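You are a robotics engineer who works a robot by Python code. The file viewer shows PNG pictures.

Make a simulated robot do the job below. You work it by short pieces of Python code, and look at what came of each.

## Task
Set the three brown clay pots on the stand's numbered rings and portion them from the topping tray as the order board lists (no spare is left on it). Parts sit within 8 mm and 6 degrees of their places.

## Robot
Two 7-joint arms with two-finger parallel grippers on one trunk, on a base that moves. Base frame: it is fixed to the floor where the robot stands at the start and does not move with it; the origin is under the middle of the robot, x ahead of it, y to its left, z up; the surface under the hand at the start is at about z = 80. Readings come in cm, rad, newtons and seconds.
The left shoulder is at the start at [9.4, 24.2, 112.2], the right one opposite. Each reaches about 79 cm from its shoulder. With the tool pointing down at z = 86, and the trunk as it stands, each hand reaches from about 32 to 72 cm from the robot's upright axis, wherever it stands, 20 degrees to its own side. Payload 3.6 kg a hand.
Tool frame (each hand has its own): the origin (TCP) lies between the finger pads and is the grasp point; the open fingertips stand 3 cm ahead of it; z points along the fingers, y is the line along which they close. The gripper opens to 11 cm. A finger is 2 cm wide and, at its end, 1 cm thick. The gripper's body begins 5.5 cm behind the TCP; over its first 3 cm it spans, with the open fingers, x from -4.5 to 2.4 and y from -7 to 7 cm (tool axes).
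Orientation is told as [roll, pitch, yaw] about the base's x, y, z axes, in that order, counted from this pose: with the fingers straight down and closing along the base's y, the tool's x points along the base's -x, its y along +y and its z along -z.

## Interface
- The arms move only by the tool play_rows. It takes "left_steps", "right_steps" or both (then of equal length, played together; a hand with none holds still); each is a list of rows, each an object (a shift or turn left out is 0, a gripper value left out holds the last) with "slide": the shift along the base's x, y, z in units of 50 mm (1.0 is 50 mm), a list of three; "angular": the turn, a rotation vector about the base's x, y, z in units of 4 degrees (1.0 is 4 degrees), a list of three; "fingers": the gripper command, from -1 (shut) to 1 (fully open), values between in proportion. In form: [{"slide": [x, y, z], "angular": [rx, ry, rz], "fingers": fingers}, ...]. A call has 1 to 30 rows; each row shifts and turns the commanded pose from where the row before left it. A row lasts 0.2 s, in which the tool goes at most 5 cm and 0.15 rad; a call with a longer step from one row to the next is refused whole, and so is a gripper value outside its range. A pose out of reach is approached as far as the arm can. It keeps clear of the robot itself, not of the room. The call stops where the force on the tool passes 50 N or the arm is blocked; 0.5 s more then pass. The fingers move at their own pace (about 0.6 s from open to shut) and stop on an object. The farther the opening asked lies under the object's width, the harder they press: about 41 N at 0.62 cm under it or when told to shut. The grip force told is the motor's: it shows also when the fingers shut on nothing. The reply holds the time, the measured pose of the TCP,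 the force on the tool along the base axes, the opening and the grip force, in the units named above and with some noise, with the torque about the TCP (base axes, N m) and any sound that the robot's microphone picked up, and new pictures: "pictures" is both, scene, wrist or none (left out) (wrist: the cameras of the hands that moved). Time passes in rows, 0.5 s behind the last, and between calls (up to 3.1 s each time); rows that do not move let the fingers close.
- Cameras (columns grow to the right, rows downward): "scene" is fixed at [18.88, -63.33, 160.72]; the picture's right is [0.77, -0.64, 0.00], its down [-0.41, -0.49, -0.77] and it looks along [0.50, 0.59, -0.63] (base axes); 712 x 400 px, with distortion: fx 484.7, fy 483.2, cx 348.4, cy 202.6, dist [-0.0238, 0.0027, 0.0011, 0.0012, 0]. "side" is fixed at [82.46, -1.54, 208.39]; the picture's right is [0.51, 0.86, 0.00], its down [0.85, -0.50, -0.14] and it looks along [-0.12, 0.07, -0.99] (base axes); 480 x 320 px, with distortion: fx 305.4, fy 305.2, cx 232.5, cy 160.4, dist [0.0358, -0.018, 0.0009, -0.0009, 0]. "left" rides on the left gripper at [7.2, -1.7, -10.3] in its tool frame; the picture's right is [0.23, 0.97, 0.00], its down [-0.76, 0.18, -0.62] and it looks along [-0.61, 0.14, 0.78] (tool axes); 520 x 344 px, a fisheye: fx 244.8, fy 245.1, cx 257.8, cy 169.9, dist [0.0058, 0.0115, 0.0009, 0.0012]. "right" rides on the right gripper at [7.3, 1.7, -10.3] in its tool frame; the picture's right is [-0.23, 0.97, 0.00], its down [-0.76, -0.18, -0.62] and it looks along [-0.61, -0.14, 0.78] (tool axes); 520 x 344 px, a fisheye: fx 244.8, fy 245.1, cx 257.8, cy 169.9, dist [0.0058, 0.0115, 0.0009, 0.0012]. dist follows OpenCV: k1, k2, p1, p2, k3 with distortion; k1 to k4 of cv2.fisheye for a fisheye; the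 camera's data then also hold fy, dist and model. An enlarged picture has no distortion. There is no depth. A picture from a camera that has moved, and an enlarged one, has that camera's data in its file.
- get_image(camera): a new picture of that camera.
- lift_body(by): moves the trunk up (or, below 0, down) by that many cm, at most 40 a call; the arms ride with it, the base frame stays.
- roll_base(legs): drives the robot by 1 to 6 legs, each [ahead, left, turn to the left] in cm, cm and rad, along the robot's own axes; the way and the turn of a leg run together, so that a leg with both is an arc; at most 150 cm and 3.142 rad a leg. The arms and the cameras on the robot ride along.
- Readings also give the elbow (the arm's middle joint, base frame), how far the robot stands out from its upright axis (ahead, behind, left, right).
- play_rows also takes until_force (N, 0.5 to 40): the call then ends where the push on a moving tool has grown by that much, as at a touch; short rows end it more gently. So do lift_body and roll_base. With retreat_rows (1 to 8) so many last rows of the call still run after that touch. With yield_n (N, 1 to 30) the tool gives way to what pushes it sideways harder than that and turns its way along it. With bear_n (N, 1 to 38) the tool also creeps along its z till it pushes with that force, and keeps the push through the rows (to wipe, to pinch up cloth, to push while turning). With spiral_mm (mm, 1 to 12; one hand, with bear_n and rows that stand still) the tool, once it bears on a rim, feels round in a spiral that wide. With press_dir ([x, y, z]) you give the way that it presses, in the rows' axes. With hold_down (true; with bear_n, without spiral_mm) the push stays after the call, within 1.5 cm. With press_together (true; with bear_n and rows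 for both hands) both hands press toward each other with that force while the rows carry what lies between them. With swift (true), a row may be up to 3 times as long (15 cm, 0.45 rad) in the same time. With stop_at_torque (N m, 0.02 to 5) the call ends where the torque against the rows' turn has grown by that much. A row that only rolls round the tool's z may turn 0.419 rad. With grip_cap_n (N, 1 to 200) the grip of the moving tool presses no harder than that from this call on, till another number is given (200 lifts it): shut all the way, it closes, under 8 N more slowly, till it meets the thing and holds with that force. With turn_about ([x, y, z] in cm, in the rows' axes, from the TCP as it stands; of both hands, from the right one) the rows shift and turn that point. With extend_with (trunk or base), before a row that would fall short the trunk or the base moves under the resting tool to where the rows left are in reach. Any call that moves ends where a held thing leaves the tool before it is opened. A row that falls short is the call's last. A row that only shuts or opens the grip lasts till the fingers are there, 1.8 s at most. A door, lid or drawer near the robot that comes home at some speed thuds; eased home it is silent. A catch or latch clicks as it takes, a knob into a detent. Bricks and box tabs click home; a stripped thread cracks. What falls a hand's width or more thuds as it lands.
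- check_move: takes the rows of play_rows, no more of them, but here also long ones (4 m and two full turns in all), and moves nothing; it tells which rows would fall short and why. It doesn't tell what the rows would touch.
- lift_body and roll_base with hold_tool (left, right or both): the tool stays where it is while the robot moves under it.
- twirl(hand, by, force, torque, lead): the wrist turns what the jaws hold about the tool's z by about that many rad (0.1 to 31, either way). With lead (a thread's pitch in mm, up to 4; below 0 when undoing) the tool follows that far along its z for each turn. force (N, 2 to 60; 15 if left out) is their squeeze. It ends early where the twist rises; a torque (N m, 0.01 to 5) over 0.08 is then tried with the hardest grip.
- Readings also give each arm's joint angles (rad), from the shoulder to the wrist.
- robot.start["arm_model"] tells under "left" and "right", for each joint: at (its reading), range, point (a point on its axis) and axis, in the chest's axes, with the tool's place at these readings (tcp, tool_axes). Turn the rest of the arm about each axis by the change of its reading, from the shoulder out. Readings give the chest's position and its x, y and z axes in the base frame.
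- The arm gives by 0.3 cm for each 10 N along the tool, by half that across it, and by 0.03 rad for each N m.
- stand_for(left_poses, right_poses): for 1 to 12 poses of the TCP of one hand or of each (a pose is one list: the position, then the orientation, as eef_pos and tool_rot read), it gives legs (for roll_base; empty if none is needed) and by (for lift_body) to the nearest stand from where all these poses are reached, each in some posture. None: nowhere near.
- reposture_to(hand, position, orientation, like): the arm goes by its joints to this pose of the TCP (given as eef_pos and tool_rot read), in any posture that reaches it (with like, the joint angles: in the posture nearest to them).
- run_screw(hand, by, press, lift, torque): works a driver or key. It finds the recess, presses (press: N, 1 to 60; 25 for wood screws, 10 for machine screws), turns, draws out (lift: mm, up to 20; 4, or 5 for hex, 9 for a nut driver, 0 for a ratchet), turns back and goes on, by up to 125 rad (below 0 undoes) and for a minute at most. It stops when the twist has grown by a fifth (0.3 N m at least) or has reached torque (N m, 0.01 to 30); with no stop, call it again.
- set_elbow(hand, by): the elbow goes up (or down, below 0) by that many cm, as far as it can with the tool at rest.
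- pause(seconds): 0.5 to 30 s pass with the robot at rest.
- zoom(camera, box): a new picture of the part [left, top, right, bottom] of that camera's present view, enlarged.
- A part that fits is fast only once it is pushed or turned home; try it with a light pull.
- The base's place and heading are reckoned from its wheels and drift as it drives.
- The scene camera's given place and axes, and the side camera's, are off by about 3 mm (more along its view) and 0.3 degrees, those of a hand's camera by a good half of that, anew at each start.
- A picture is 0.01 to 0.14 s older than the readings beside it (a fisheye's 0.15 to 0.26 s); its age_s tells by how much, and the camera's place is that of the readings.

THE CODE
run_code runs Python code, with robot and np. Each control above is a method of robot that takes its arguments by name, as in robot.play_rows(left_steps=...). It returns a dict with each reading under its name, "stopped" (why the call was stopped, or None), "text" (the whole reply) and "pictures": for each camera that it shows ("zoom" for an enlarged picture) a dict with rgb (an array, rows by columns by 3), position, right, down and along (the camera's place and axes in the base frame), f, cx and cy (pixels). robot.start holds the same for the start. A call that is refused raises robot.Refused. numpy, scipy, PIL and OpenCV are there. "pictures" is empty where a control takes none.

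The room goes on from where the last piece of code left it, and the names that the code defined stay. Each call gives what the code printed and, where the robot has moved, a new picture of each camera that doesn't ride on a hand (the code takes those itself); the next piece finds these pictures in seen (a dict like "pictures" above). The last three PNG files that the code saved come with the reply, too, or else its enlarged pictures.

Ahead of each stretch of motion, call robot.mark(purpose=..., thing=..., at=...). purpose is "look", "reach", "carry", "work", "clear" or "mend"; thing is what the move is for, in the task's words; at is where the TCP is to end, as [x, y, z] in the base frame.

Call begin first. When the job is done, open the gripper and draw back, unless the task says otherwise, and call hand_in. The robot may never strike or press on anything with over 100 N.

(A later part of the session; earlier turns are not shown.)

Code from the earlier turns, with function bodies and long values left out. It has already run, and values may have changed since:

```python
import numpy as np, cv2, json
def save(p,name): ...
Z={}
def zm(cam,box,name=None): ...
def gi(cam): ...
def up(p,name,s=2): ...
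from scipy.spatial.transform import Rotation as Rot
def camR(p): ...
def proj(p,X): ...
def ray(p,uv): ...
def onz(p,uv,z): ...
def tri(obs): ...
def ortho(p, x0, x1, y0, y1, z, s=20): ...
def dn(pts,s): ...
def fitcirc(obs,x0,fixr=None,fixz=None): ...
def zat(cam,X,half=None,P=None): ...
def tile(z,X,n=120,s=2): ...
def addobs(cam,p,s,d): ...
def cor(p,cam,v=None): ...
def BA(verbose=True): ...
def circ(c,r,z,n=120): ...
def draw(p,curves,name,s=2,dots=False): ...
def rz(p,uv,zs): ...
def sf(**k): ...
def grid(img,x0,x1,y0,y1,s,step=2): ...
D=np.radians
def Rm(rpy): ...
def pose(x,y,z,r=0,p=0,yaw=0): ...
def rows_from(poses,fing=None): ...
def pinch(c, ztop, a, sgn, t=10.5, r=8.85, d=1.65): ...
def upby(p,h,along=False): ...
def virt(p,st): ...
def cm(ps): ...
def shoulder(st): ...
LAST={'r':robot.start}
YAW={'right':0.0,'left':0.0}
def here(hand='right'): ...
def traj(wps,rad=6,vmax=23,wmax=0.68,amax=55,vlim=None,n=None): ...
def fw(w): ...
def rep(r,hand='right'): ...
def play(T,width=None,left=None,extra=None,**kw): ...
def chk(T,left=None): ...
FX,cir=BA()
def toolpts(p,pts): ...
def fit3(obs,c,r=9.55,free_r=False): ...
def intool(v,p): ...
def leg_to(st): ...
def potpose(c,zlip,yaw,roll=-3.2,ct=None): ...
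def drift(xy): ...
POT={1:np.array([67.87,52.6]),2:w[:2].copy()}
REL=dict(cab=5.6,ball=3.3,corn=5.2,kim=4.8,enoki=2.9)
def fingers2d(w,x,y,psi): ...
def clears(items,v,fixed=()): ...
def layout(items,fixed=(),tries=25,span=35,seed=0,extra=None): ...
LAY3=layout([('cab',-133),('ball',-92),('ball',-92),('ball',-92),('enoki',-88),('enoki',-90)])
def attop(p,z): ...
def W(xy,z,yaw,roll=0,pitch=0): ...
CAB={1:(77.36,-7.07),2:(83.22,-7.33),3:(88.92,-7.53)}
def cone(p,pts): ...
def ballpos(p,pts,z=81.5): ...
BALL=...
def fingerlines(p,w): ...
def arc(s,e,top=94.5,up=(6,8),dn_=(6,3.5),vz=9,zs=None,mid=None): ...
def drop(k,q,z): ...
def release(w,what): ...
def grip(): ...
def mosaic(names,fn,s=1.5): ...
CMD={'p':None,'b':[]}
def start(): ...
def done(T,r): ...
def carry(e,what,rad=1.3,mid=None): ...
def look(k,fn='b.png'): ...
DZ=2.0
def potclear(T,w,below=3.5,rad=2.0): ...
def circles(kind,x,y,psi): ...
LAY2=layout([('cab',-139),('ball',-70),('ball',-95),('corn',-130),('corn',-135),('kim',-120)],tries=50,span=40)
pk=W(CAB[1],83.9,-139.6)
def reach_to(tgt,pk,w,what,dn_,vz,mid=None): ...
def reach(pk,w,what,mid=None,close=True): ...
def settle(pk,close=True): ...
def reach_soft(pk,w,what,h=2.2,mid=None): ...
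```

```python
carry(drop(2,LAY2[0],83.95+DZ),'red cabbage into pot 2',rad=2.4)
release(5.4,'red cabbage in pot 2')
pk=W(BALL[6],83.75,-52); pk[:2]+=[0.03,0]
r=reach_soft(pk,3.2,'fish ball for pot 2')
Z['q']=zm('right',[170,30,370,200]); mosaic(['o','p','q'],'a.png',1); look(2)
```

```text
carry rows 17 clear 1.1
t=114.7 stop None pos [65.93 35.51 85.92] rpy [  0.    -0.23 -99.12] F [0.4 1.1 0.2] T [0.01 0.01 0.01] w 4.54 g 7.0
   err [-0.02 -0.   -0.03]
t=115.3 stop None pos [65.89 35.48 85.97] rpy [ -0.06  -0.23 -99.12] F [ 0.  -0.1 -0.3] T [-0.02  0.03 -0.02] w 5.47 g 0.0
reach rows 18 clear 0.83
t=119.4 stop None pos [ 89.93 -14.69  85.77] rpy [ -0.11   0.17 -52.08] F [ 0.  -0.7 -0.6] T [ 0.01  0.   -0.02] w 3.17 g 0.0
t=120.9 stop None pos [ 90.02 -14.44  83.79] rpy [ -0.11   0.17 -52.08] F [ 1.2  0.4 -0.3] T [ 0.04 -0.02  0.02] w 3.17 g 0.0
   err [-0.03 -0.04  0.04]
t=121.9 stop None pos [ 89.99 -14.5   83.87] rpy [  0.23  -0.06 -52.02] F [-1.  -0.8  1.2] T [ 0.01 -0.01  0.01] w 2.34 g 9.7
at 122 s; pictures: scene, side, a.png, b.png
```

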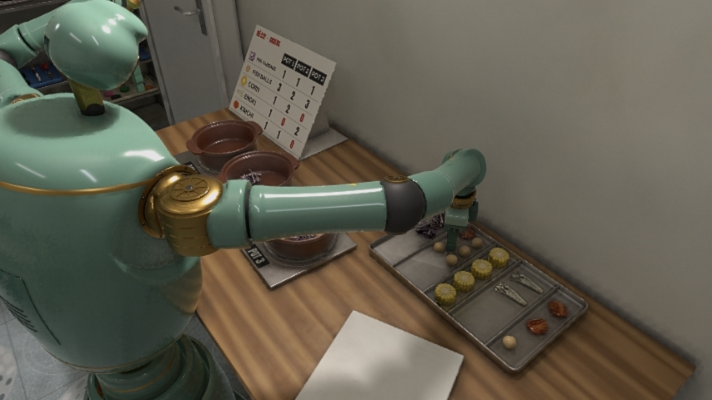

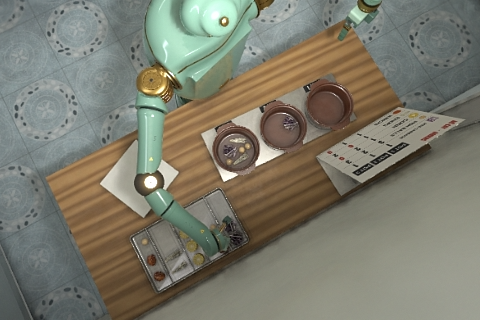

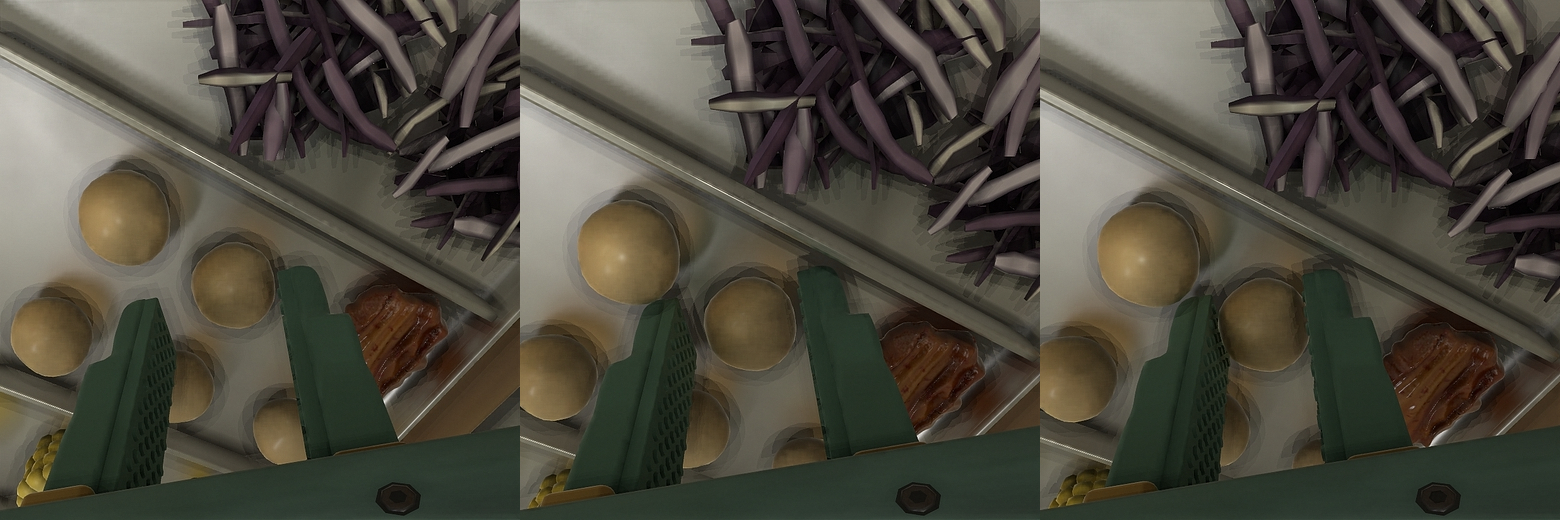

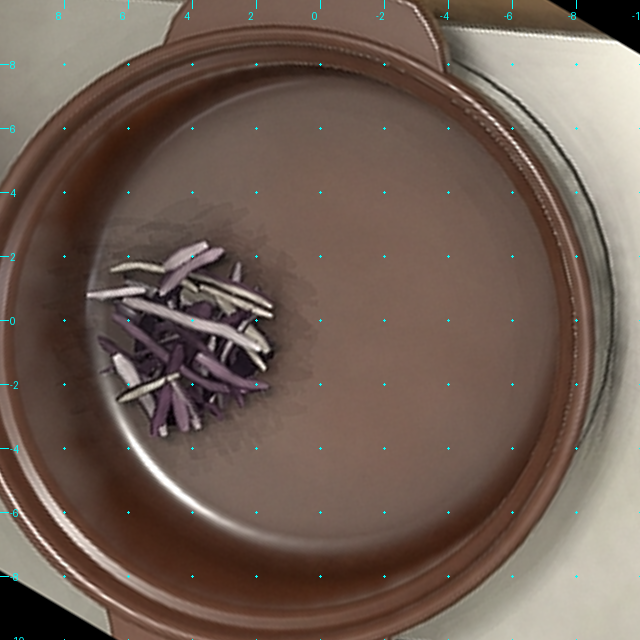

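```python
carry(drop(2,LAY2[1],83.8+DZ),'fish ball into pot 2')
release(3.3,'fish ball in pot 2')
pk=W(BALL[5],83.75,-90); pk[:2]+=[-0.03,0]
r=reach(pk,3.3,'fish ball for pot 2')
Z['q']=zm('right',[170,30,370,200]); mosaic(['d','p','q'],'a.png',1); look(2)
```

```text
carry rows 18 clear 2.12
t=126.0 stop None pos [68.26 28.8  85.78] rpy [  0.29  -0.11 -69.61] F [-0.4  0.  -0.2] T [-0.03 -0.03  0.01] w 2.34 g 9.5
   err [ 0.09 -0.05 -0.02]
t=126.7 stop None pos [68.28 28.77 85.78] rpy [  0.17  -0.17 -70.07] F [0.2 0.6 0.5] T [-0.02  0.    0.03] w 3.32 g 0.0
reach rows 18 clear 2.21
t=130.8 stop None pos [ 85.49 -18.36  83.79] rpy [ -0.06   0.11 -89.78] F [0.1 0.5 0.3] T [-0.03 -0.02  0.04] w 3.32 g 0.0
   err [0.04 0.07 0.04]
t=131.7 stop None pos [ 85.53 -18.43  83.96] rpy [ -0.06   0.11 -89.78] F [-0.2 -0.6  1.2] T [-0.02  0.    0.01] w 2.34 g 7.6
at 132 s; pictures: scene, side, a.png, b.png
```

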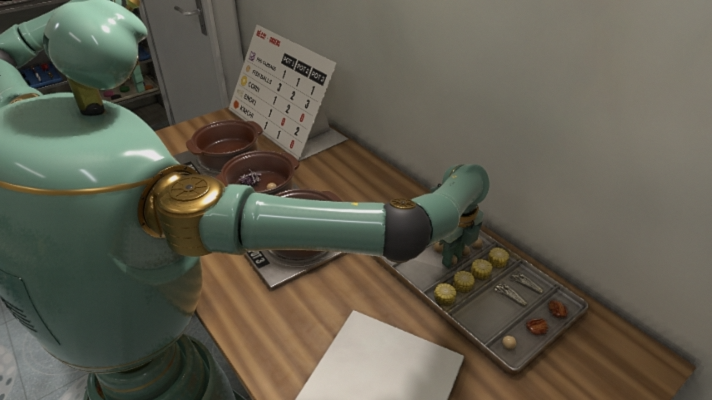

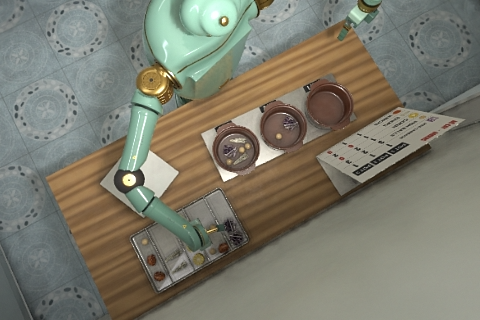

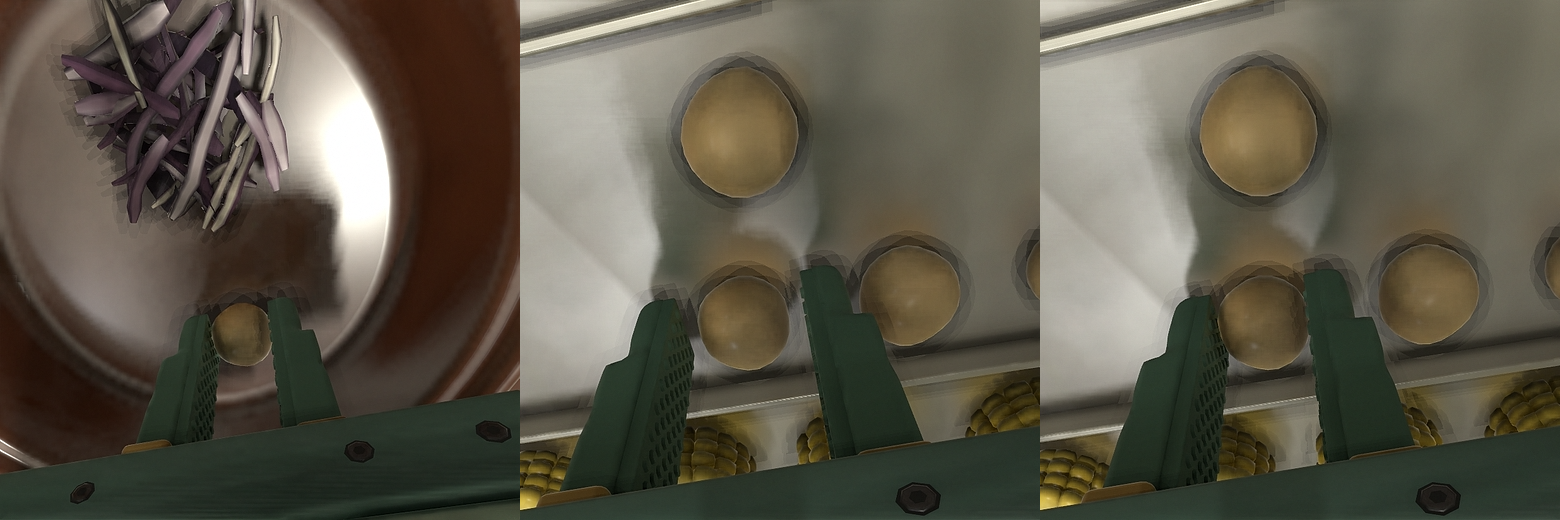

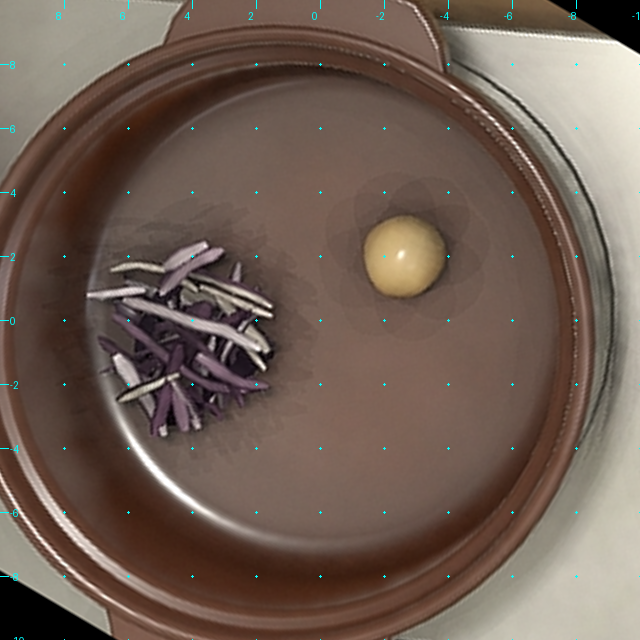

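```python
CORN={k:FX['c%d'%k][:2].copy() for k in (1,2,3,4)}; print(CORN)
carry(drop(2,LAY2[2],83.85+DZ),'fish ball into pot 2')
release(3.3,'fish ball in pot 2')
pk=W(CORN[2],84.2,-131)
r=reach_soft(pk,5.2,'corn for pot 2',h=2.0)
Z['q']=zm('right',[170,30,370,200]); mosaic(['o','p','q'],'a.png',1); look(2)
```

```text
{1: array([ 76.78, -24.04]), 2: array([ 82.56, -24.26]), 3: array([ 88.37, -24.42]), 4: array([ 94.27, -24.56])}
carry rows 19 clear 2.65
t=135.8 stop None pos [65.98 31.23 85.89] rpy [ -0.23   0.17 -71.39] F [-0.1 -0.2  0.6] T [-0.02 -0.01 -0.01] w 2.34 g 7.9
   err [0.   0.1  0.04]
t=136.5 stop None pos [66.   31.21 85.87] rpy [ -0.23   0.17 -71.39] F [1.  0.  0.1] T [0.02 0.01 0.01] w 3.34 g 0.1
reach rows 19 clear 2.98
t=140.7 stop None pos [ 82.21 -24.53  86.23] rpy [  -0.06   -0.06 -131.21] F [ 0.2 -0.1 -0.1] T [-0.05  0.   -0.04] w 5.24 g 0.0
t=142.2 stop None pos [ 82.31 -24.4   84.27] rpy [  -0.06   -0.06 -131.21] F [-0.1  0.3 -0.2] T [-0.01 -0.01  0.  ] w 5.24 g 0.1
   err [0.01 0.13 0.07]
t=143.5 stop None pos [ 82.42 -24.48  84.32] rpy [   0.      0.06 -131.21] F [ 0.3 -0.2  1.4] T [-0.03 -0.01 -0.02] w 4.11 g 10.4
at 144 s; pictures: scene, side, a.png, b.png
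```

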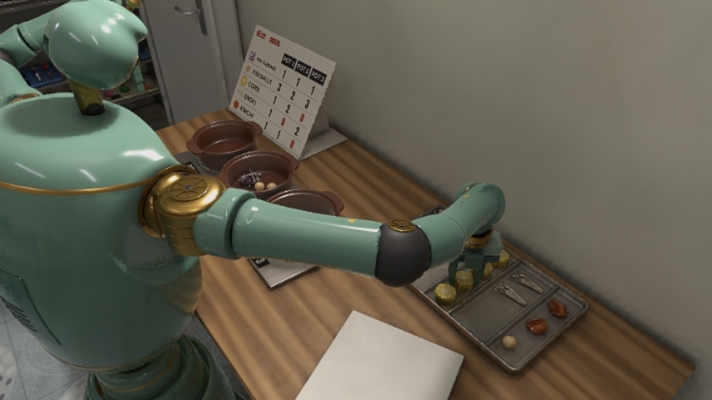

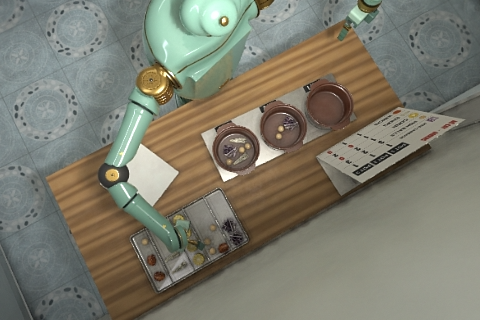

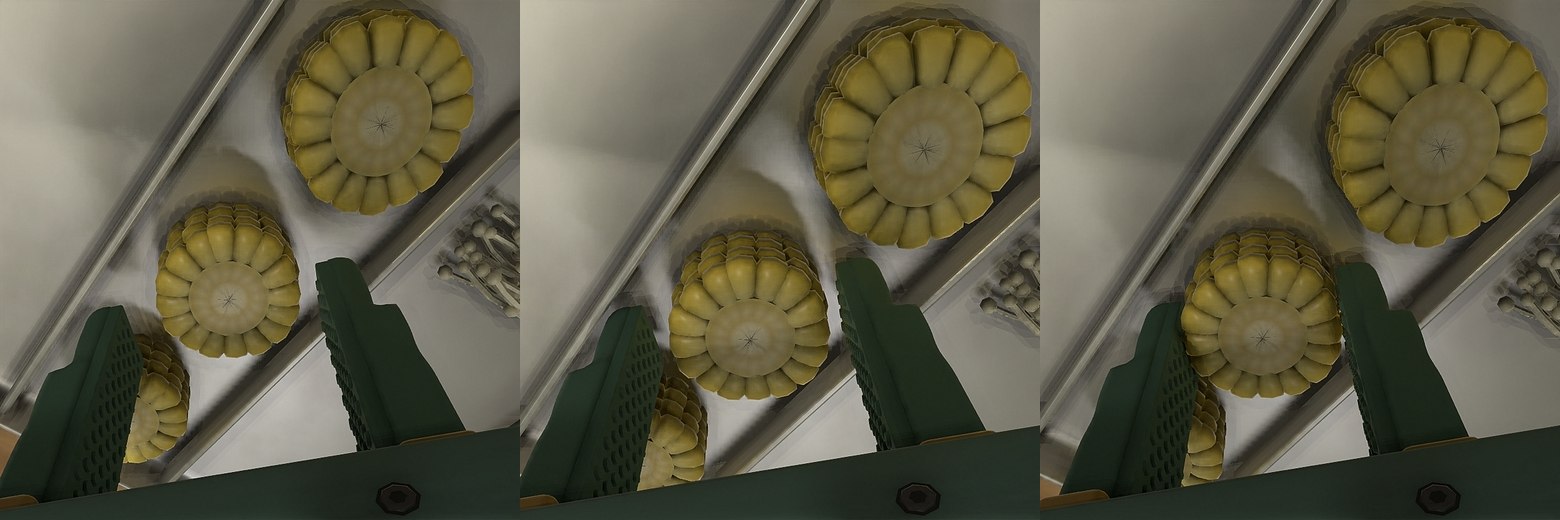

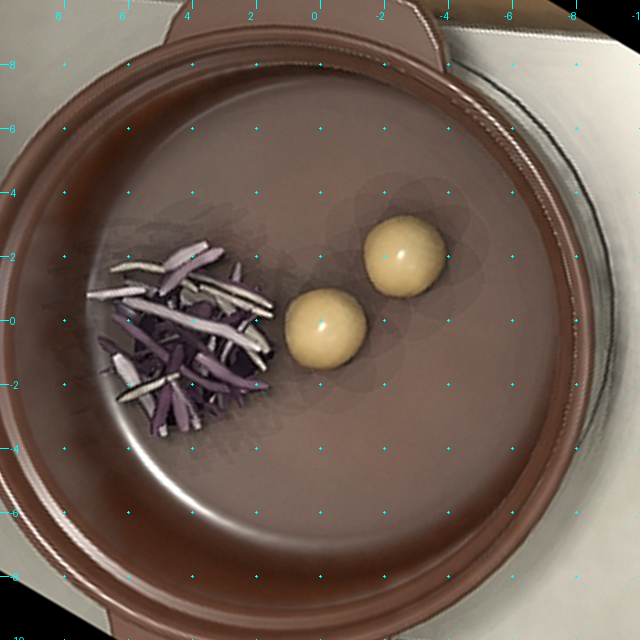

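```python
carry(drop(2,LAY2[3],84.28+DZ),'corn into pot 2',rad=2.2)
release(5.0,'corn in pot 2')
pk=W(CORN[1],84.35,-135); pk[:2]+=[0.12,0]
r=reach_soft(pk,5.0,'corn for pot 2',h=1.9)
Z['q']=zm('right',[170,30,370,200]); mosaic(['d','p','q'],'a.png',1); look(2)
```

```text
carry rows 19 clear 0.95
t=147.7 stop None pos [70.53 32.1  86.32] rpy [   0.     -0.34 -170.  ] F [ 0.5  0.3 -0.4] T [0.02 0.   0.04] w 4.11 g 10.8
   err [-0.1  -0.04  0.04]
t=148.2 stop None pos [70.56 32.08 86.34] rpy [   0.     -0.34 -170.  ] F [-0.1  0.3  0.3] T [ 0.01 -0.04  0.01] w 5.0 g 0.1
reach rows 18 clear 1.19
t=152.5 stop None pos [ 76.71 -24.43  86.31] rpy [  -0.11   -0.11 -134.87] F [ 1.  -0.9  1. ] T [ 0.02 -0.02  0.01] w 5.0 g 0.1
t=154.0 stop None pos [ 76.69 -24.4   84.45] rpy [  -0.11   -0.11 -134.76] F [0.6 0.6 0.3] T [-0.01  0.02  0.01] w 5.0 g 0.1
   err [ 0.04 -0.12  0.1 ]
t=154.9 stop None pos [ 76.74 -24.42  84.47] rpy [   0.11   -0.17 -134.87] F [-0.3  1.1  1.3] T [ 0.   -0.03  0.04] w 4.1 g 10.8
at 155 s; pictures: scene, side, a.png, b.png
```

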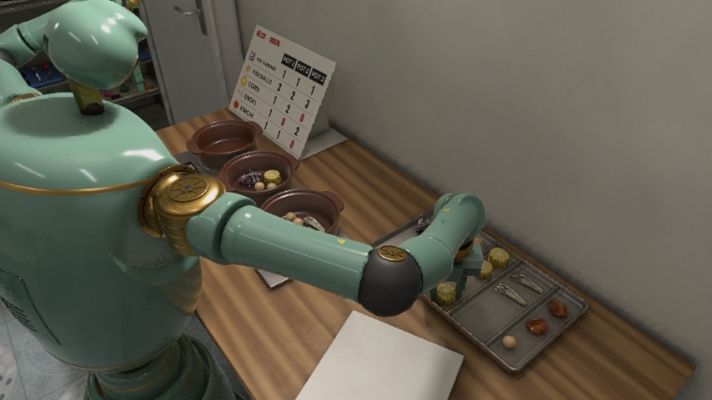

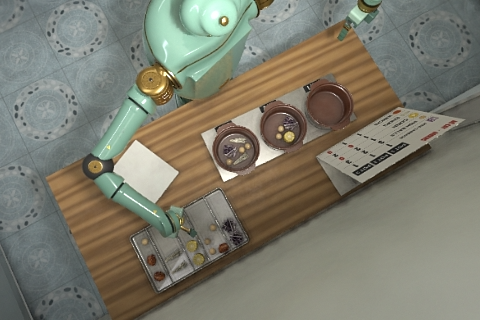

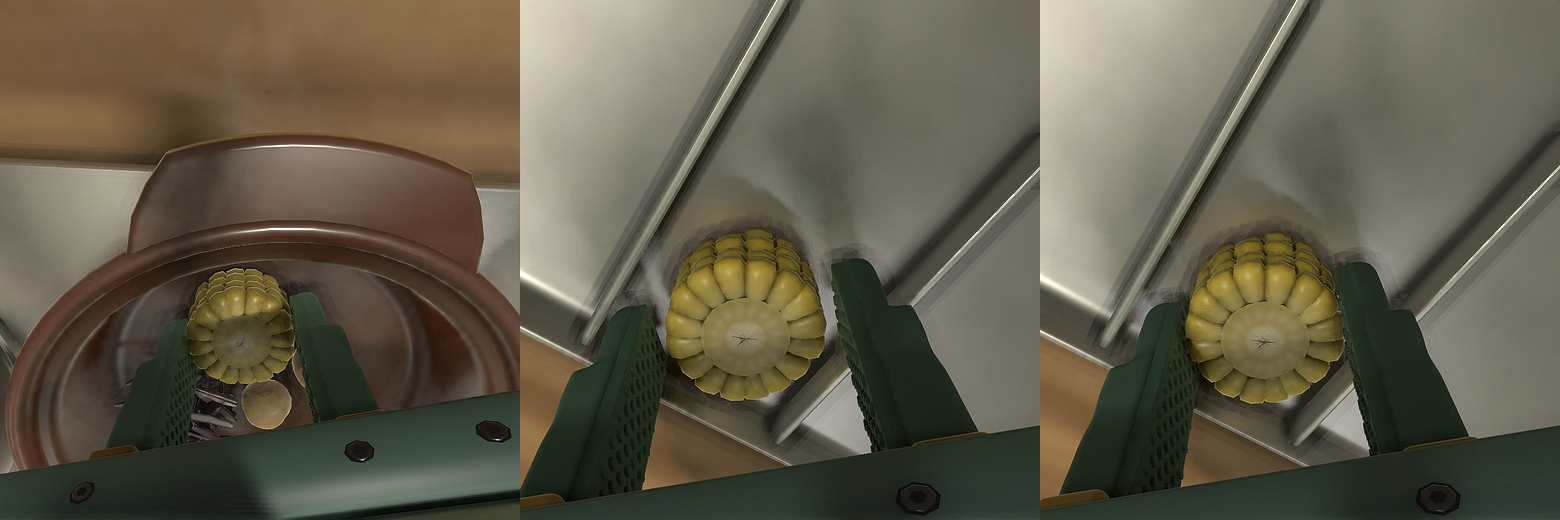

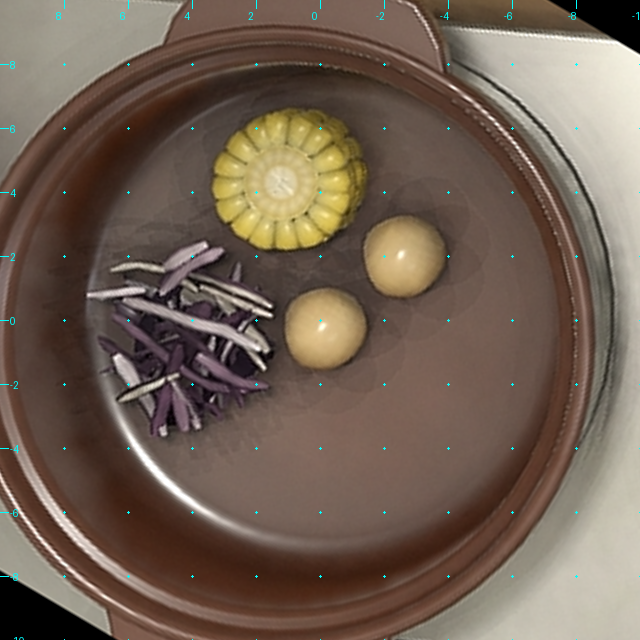

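```python
carry(drop(2,LAY2[4],84.42+DZ),'corn into pot 2',rad=2.2)
def virt2(p,st):
    x,y,h=LAST['r']['robot x, y, heading']; q=virt(p,st); q[:3]=Rm([0,0,h]).apply(q[:3])+[x,y,0]; q[5]+=h; return q
def tilted(xy,z,yaw,tilt,az):
    # fingers lean by tilt degrees toward the azimuth az; xy is where the piece (2.4 cm ahead of the TCP) lies
    R=Rot.from_rotvec(D(tilt)*np.array([np.sin(D(az)),-np.cos(D(az)),0]))*Rm([0,0,D(yaw)]); e=R.as_euler('xyz'); e[2]+=2*np.pi*np.round((D(yaw)-e[2])/(2*np.pi))
    p=np.r_[xy[0],xy[1],z-2.4,e]; p[:3]-=R.apply([0,0,-2.4]); return p
KIM={1:(85.1,-41.0),2:(91.9,-41.15)}
hold=pose(84,-29,93,0,0,-115)
for stB in [(22,0.7,D(58)),(22,2,D(58)),(22,1,D(62))]:
    print('---',stB,shoulder(stB))
    for tl in [0,4,7]:
        L=[hold,tilted(KIM[2],90,-115,tl,-43),tilted(KIM[2],83.7,-115,tl,-43)]
        print('k2',tl,end=' '); cm([here(),upby(here(),8),hold]+[virt2(p,stB) for p in L])
    for tl,off in [(0,0),(0,2),(6,4.5),(10,4.5)]:
        q=POT[1]+off*np.array([0.35,0.94]); L=[hold,pose(76,8,95,0,0,-100),tilted(q,94.5,-95,tl,70),tilted(q,85.7,-95,tl,70)]
        print('p1',tl,off,end=' '); cm([here(),upby(here(),8),hold]+[virt2(p,stB) for p in L])
```

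```text
carry rows 19 clear 1.2
t=159.2 stop None pos [61.89 31.99 86.44] rpy [  -0.06    0.11 -174.81] F [ 0.3  0.3 -0.1] T [ 0.02 -0.02  0.  ] w 4.09 g 10.1
   err [-0.08  0.01  0.02]
--- (22, 0.7, np.float64(1.0122909661567112)) [47.53 -4.11]
k2 0 every row is in reach
k2 4 every row is in reach
k2 7 every row is in reach
p1 0 0 every row is in reach
p1 0 2 right hand would fall short: row 5, 6 (row 5: the arm is stretched; short by 1.7 cm and 0.0 rad; the last pose is in reach with the trunk moved by -15.0 cm; with extend_with the robot looks for a place from which the rows are in reach)
p1 6 4.5 right hand would fall short: row 5, 6 (row 5: the arm is stretched; short by 2.0 cm and 0.0 rad; the last pose is in reach with the trunk moved by -5.0 cm; with extend_with the robot looks for a place from which the rows are in reach)
p1 10 4.5 right hand would fall short: row 5, 6 (row 5: the arm is stretched; short by 0.4 cm and 0.0 rad; the last pose is in reach with the trunk moved by -15.0 cm; with extend_with the robot looks for a place from which the rows are in reach)
--- (22, 2, np.float64(1.0122909661567112)) [47.53 -2.81]
k2 0 every row is in reach
k2 4 every row is in reach
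k2 7 every row is in reach
p1 0 0 every row is in reach
p1 0 2 right hand would fall short: row 5, 6 (row 5: the arm is stretched; short by 0.3 cm and 0.0 rad; the last pose is in reach with the trunk moved by -15.0 cm; with extend_with the robot looks for a place from which the rows are in reach)
p1 6 4.5 right hand would fall short: row 5, 6 (row 5: the arm is stretched; short by 0.7 cm and 0.0 rad; the last pose is in reach with the trunk moved by -15.0 cm; with extend_with the robot looks for a place from which the rows are in reach)
p1 10 4.5 every row is in reach
--- (22, 1, np.float64(1.0821041362364843)) [47.8  -2.02]
k2 0 every row is in reach
k2 4 every row is in reach
k2 7 every row is in reach
p1 0 0 every row is in reach
p1 0 2 every row is in reach
p1 6 4.5 every row is in reach
p1 10 4.5 every row is in reach
at 159 s; pictures: scene, side, 292_zoom.png
```

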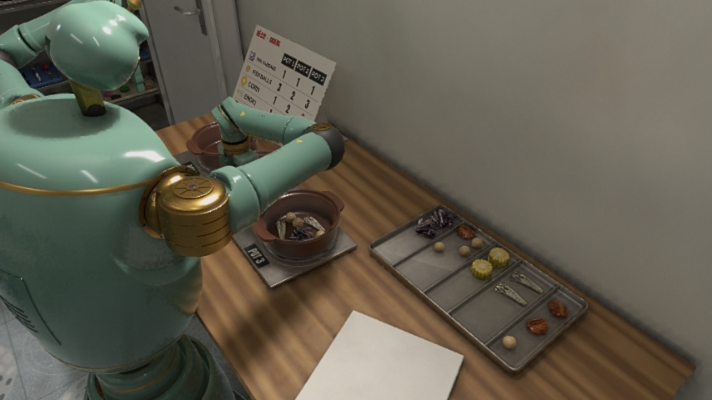

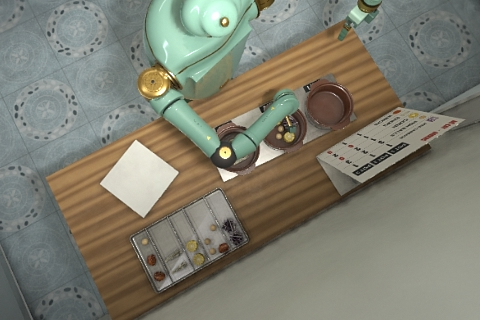

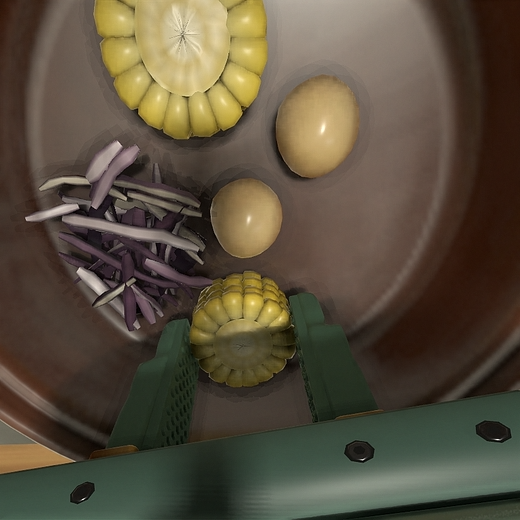

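```python
release(5.0,'corn in pot 2')
T=traj([start(),attop(here(),94.5),hold],rad=[(3.2,5.5)],amax=45); print(potclear(T,5.0,rad=0,below=3),chk(T))
robot.mark(purpose='reach',thing='kimchi for pot 2',at=[91.9,-41.2,83.7])
r=play(T); done(T,r)
Z['preB']=zm('right',[150,10,400,200])
lg=leg_to((22,1.5,D(62))); print(lg)
r=robot.roll_base(legs=[lg],hold_tool='right'); YAW['left']+=lg[2]; rep(r); CMD['p']=None; print(r['text'])
Z['postB']=zm('right',[150,10,400,200]); up(Z['preB'],'a.png'); up(Z['postB'],'b.png')
HB=gi('right'); up(HB,'c.png',3)
```

```text
t=159.5 stop None pos [61.99 31.95 86.43] rpy [  -0.06    0.11 -174.92] F [ 0.2  0.5 -0.1] T [-0.02  0.01  0.02] w 4.97 g 0.1
0.91 True
t=163.8 stop None pos [ 83.76 -29.19  93.03] rpy [   0.17    0.06 -115.16] F [ 0.5  0.  -0.1] T [-0.01  0.01 -0.03] w 4.97 g 0.1
[-9.151129845117941, -12.778985299416455, 0.8361041362364843]
t=171.0 stop None pos [ 83.12 -30.34  93.16] rpy [   0.29    0.11 -116.25] F [ 0.6  0.3 -0.4] T [0.01 0.   0.01] w 4.97 g 0.1
clock: 171.0
left_eef_pos: [4.71, 56.95, 107.02]
left_tool_rot: [0.001, 0.001, 1.069]
left_contact_force: [-0.5, 0.7, 0.1]
left_torque: [0.04, -0.04, -0.02]
left_width: 11.01
left_gripper_force: 0.0
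left_joint angles: [2.354, 1.422, -1.733, 1.972, 2.772, -2.463, 1.541]
left_elbow: [-17.92, 41.8, 115.97]
right_eef_pos: [83.12, -30.34, 93.16]
right_tool_rot: [0.005, 0.002, -2.029]
right_contact_force: [0.6, 0.3, -0.4]
right_torque: [0.01, 0.0, 0.01]
right_width: 4.97
right_gripper_force: 0.1
right_joint angles: [1.97, 2.532, -1.525, 1.646, -2.464, 2.147, -1.693]
right_elbow: [54.31, -31.96, 107.75]
trunk travel left (down, up): [-24.0, 52.4]
robot x, y, heading: [22.33, 2.09, 1.068]
stands out: [44.8, 30.3, 61.1, 74.3]
chest position: [26.04, 8.15, 112.62]
chest axes: [[0.4723, 0.8568, -0.207], [-0.8758, 0.4827, 0.0], [0.0999, 0.1813, 0.9783]]
at 171 s; pictures: scene, side, a.png, b.png, c.png
```

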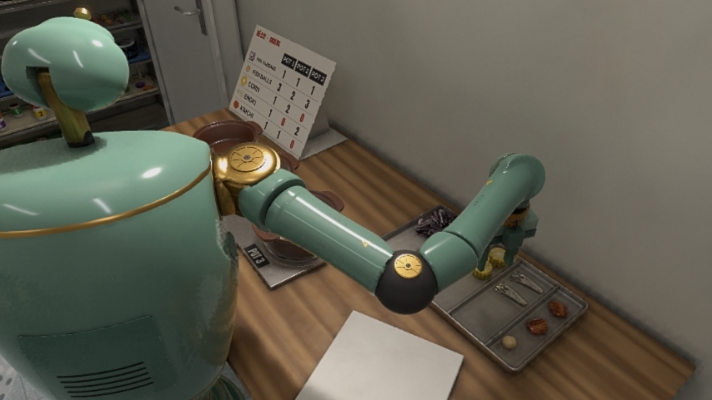

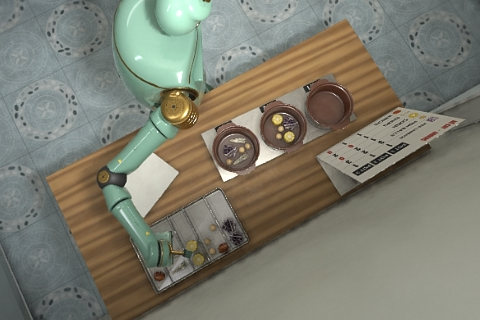

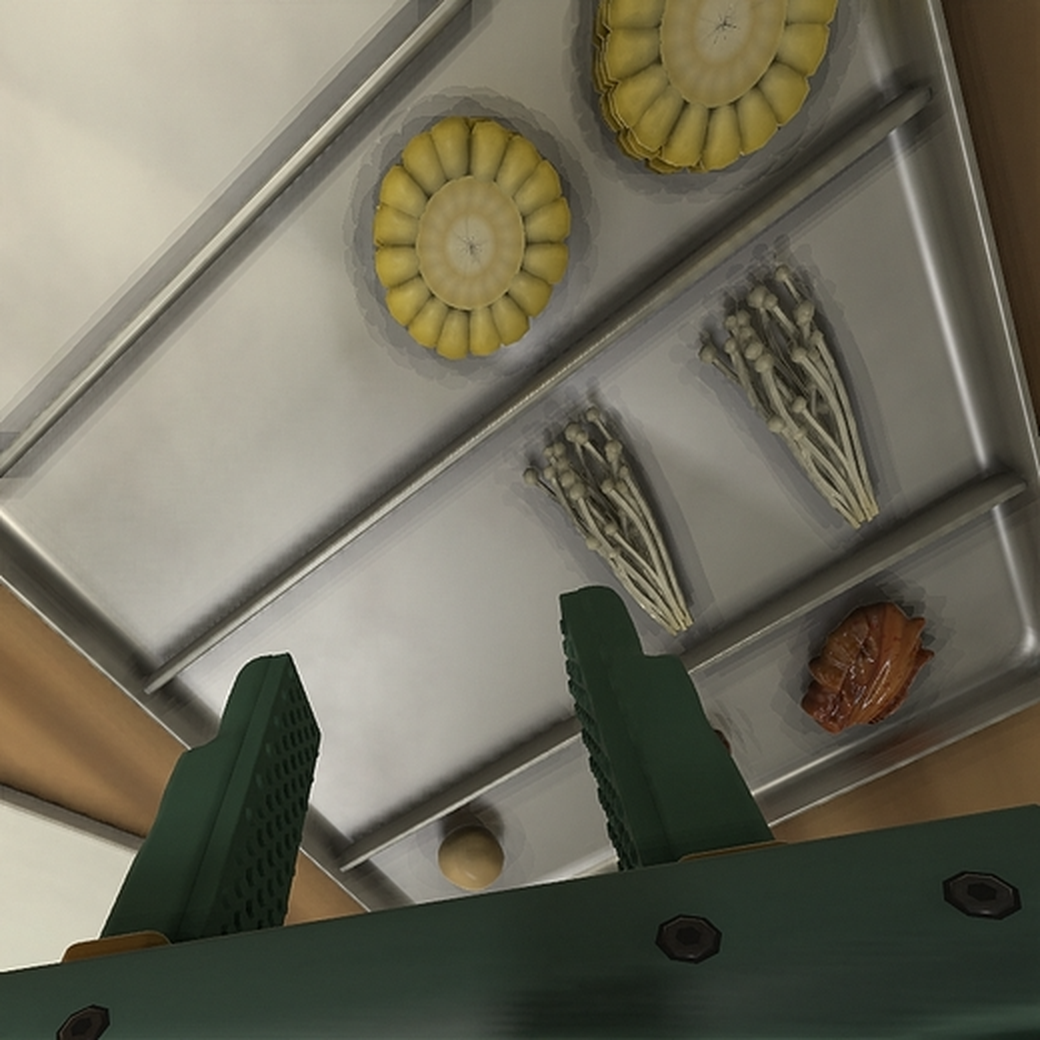

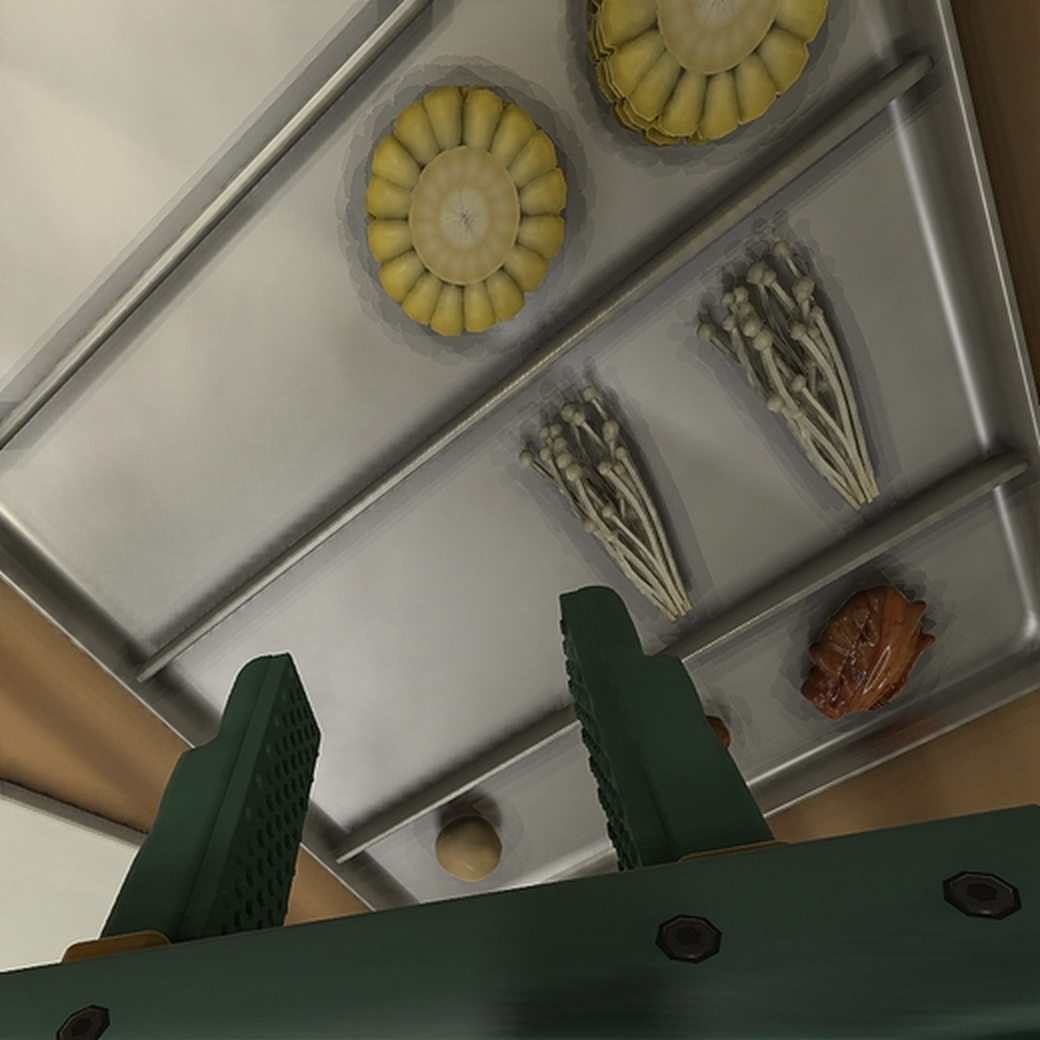

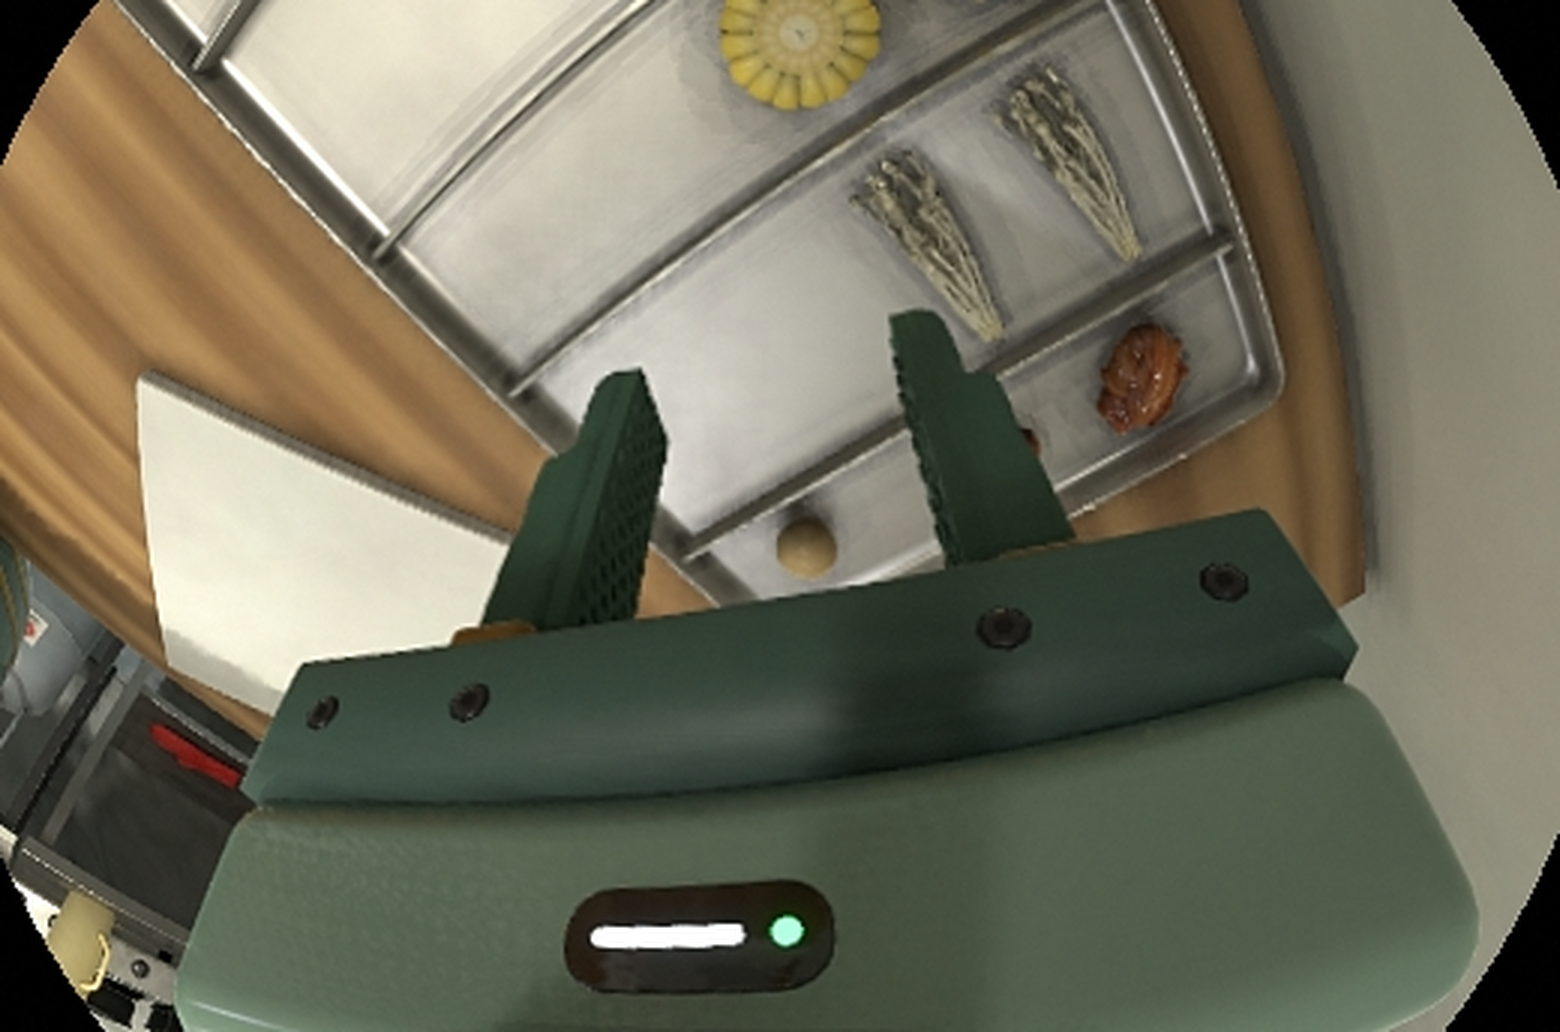

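```python
a=cor(Z['preB'],'right'); b=cor(Z['postB'],'right')
F=[((472,246),(464,217),82.7),((148,691),(139,680),81.6),((343,868),(339,861),81.6),((931,93),(933,61),81.6),((1024,488),(1027,466),81.6),((471,858),(468,848),81.5),((530,475),(527,458),81),((708,354),(706,331),81),((932,655),(934,637),81.2)]
PA=np.array([onz(a,dn(u,2),z)[0,:2] for u,v,z in F]); PB=np.array([onz(b,dn(v,2),z)[0,:2] for u,v,z in F])
print(np.c_[PA,PB-PA])
print('c3 pre',PA[0]-CORN[3],drift(CORN[3]))
hb=cor(HB,'right'); print('m2',onz(hb,dn((139,381),3),80.85)[0,:2]-FX['m2'][:2])
def rigid(A,B):
    ca,cb=A.mean(0),B.mean(0); a_,b_=A-ca,B-cb; th=np.arctan2((a_[:,0]*b_[:,1]-a_[:,1]*b_[:,0]).sum(),(a_*b_).sum()); return ca,cb-ca,th
ca,sh,th=rigid(PA,PB); print(ca,sh,np.degrees(th))
Z['kim']=zm('right',[345,90,415,160]); up(Z['kim'],'a.png')
Z['lB']=gi('left'); up(Z['lB'],'b.png')
Z['matB']=zm('right',[20,100,110,240]); up(Z['matB'],'c.png')
```

```text
[[ 88.4  -24.9   -0.3   -0.6 ]
 [ 73.4  -27.91  -0.34  -0.32]
 [ 73.11 -37.49  -0.52  -0.33]
 [ 97.41 -28.75  -0.36  -0.85]
 [ 96.99 -38.44  -0.55  -0.76]
 [ 77.21 -40.16  -0.53  -0.31]
 [ 86.63 -30.11  -0.39  -0.64]
 [ 91.77 -30.45  -0.4   -0.69]
 [ 93.61 -42.4   -0.61  -0.63]]
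c3 pre [ 0.03 -0.48] [-0.26 -0.31]
m2 [-0.11 -0.43]
[ 86.5 -33.4] [-0.44 -0.57] -1.0998840982226636
at 171 s; pictures: a.png, b.png, c.png
```

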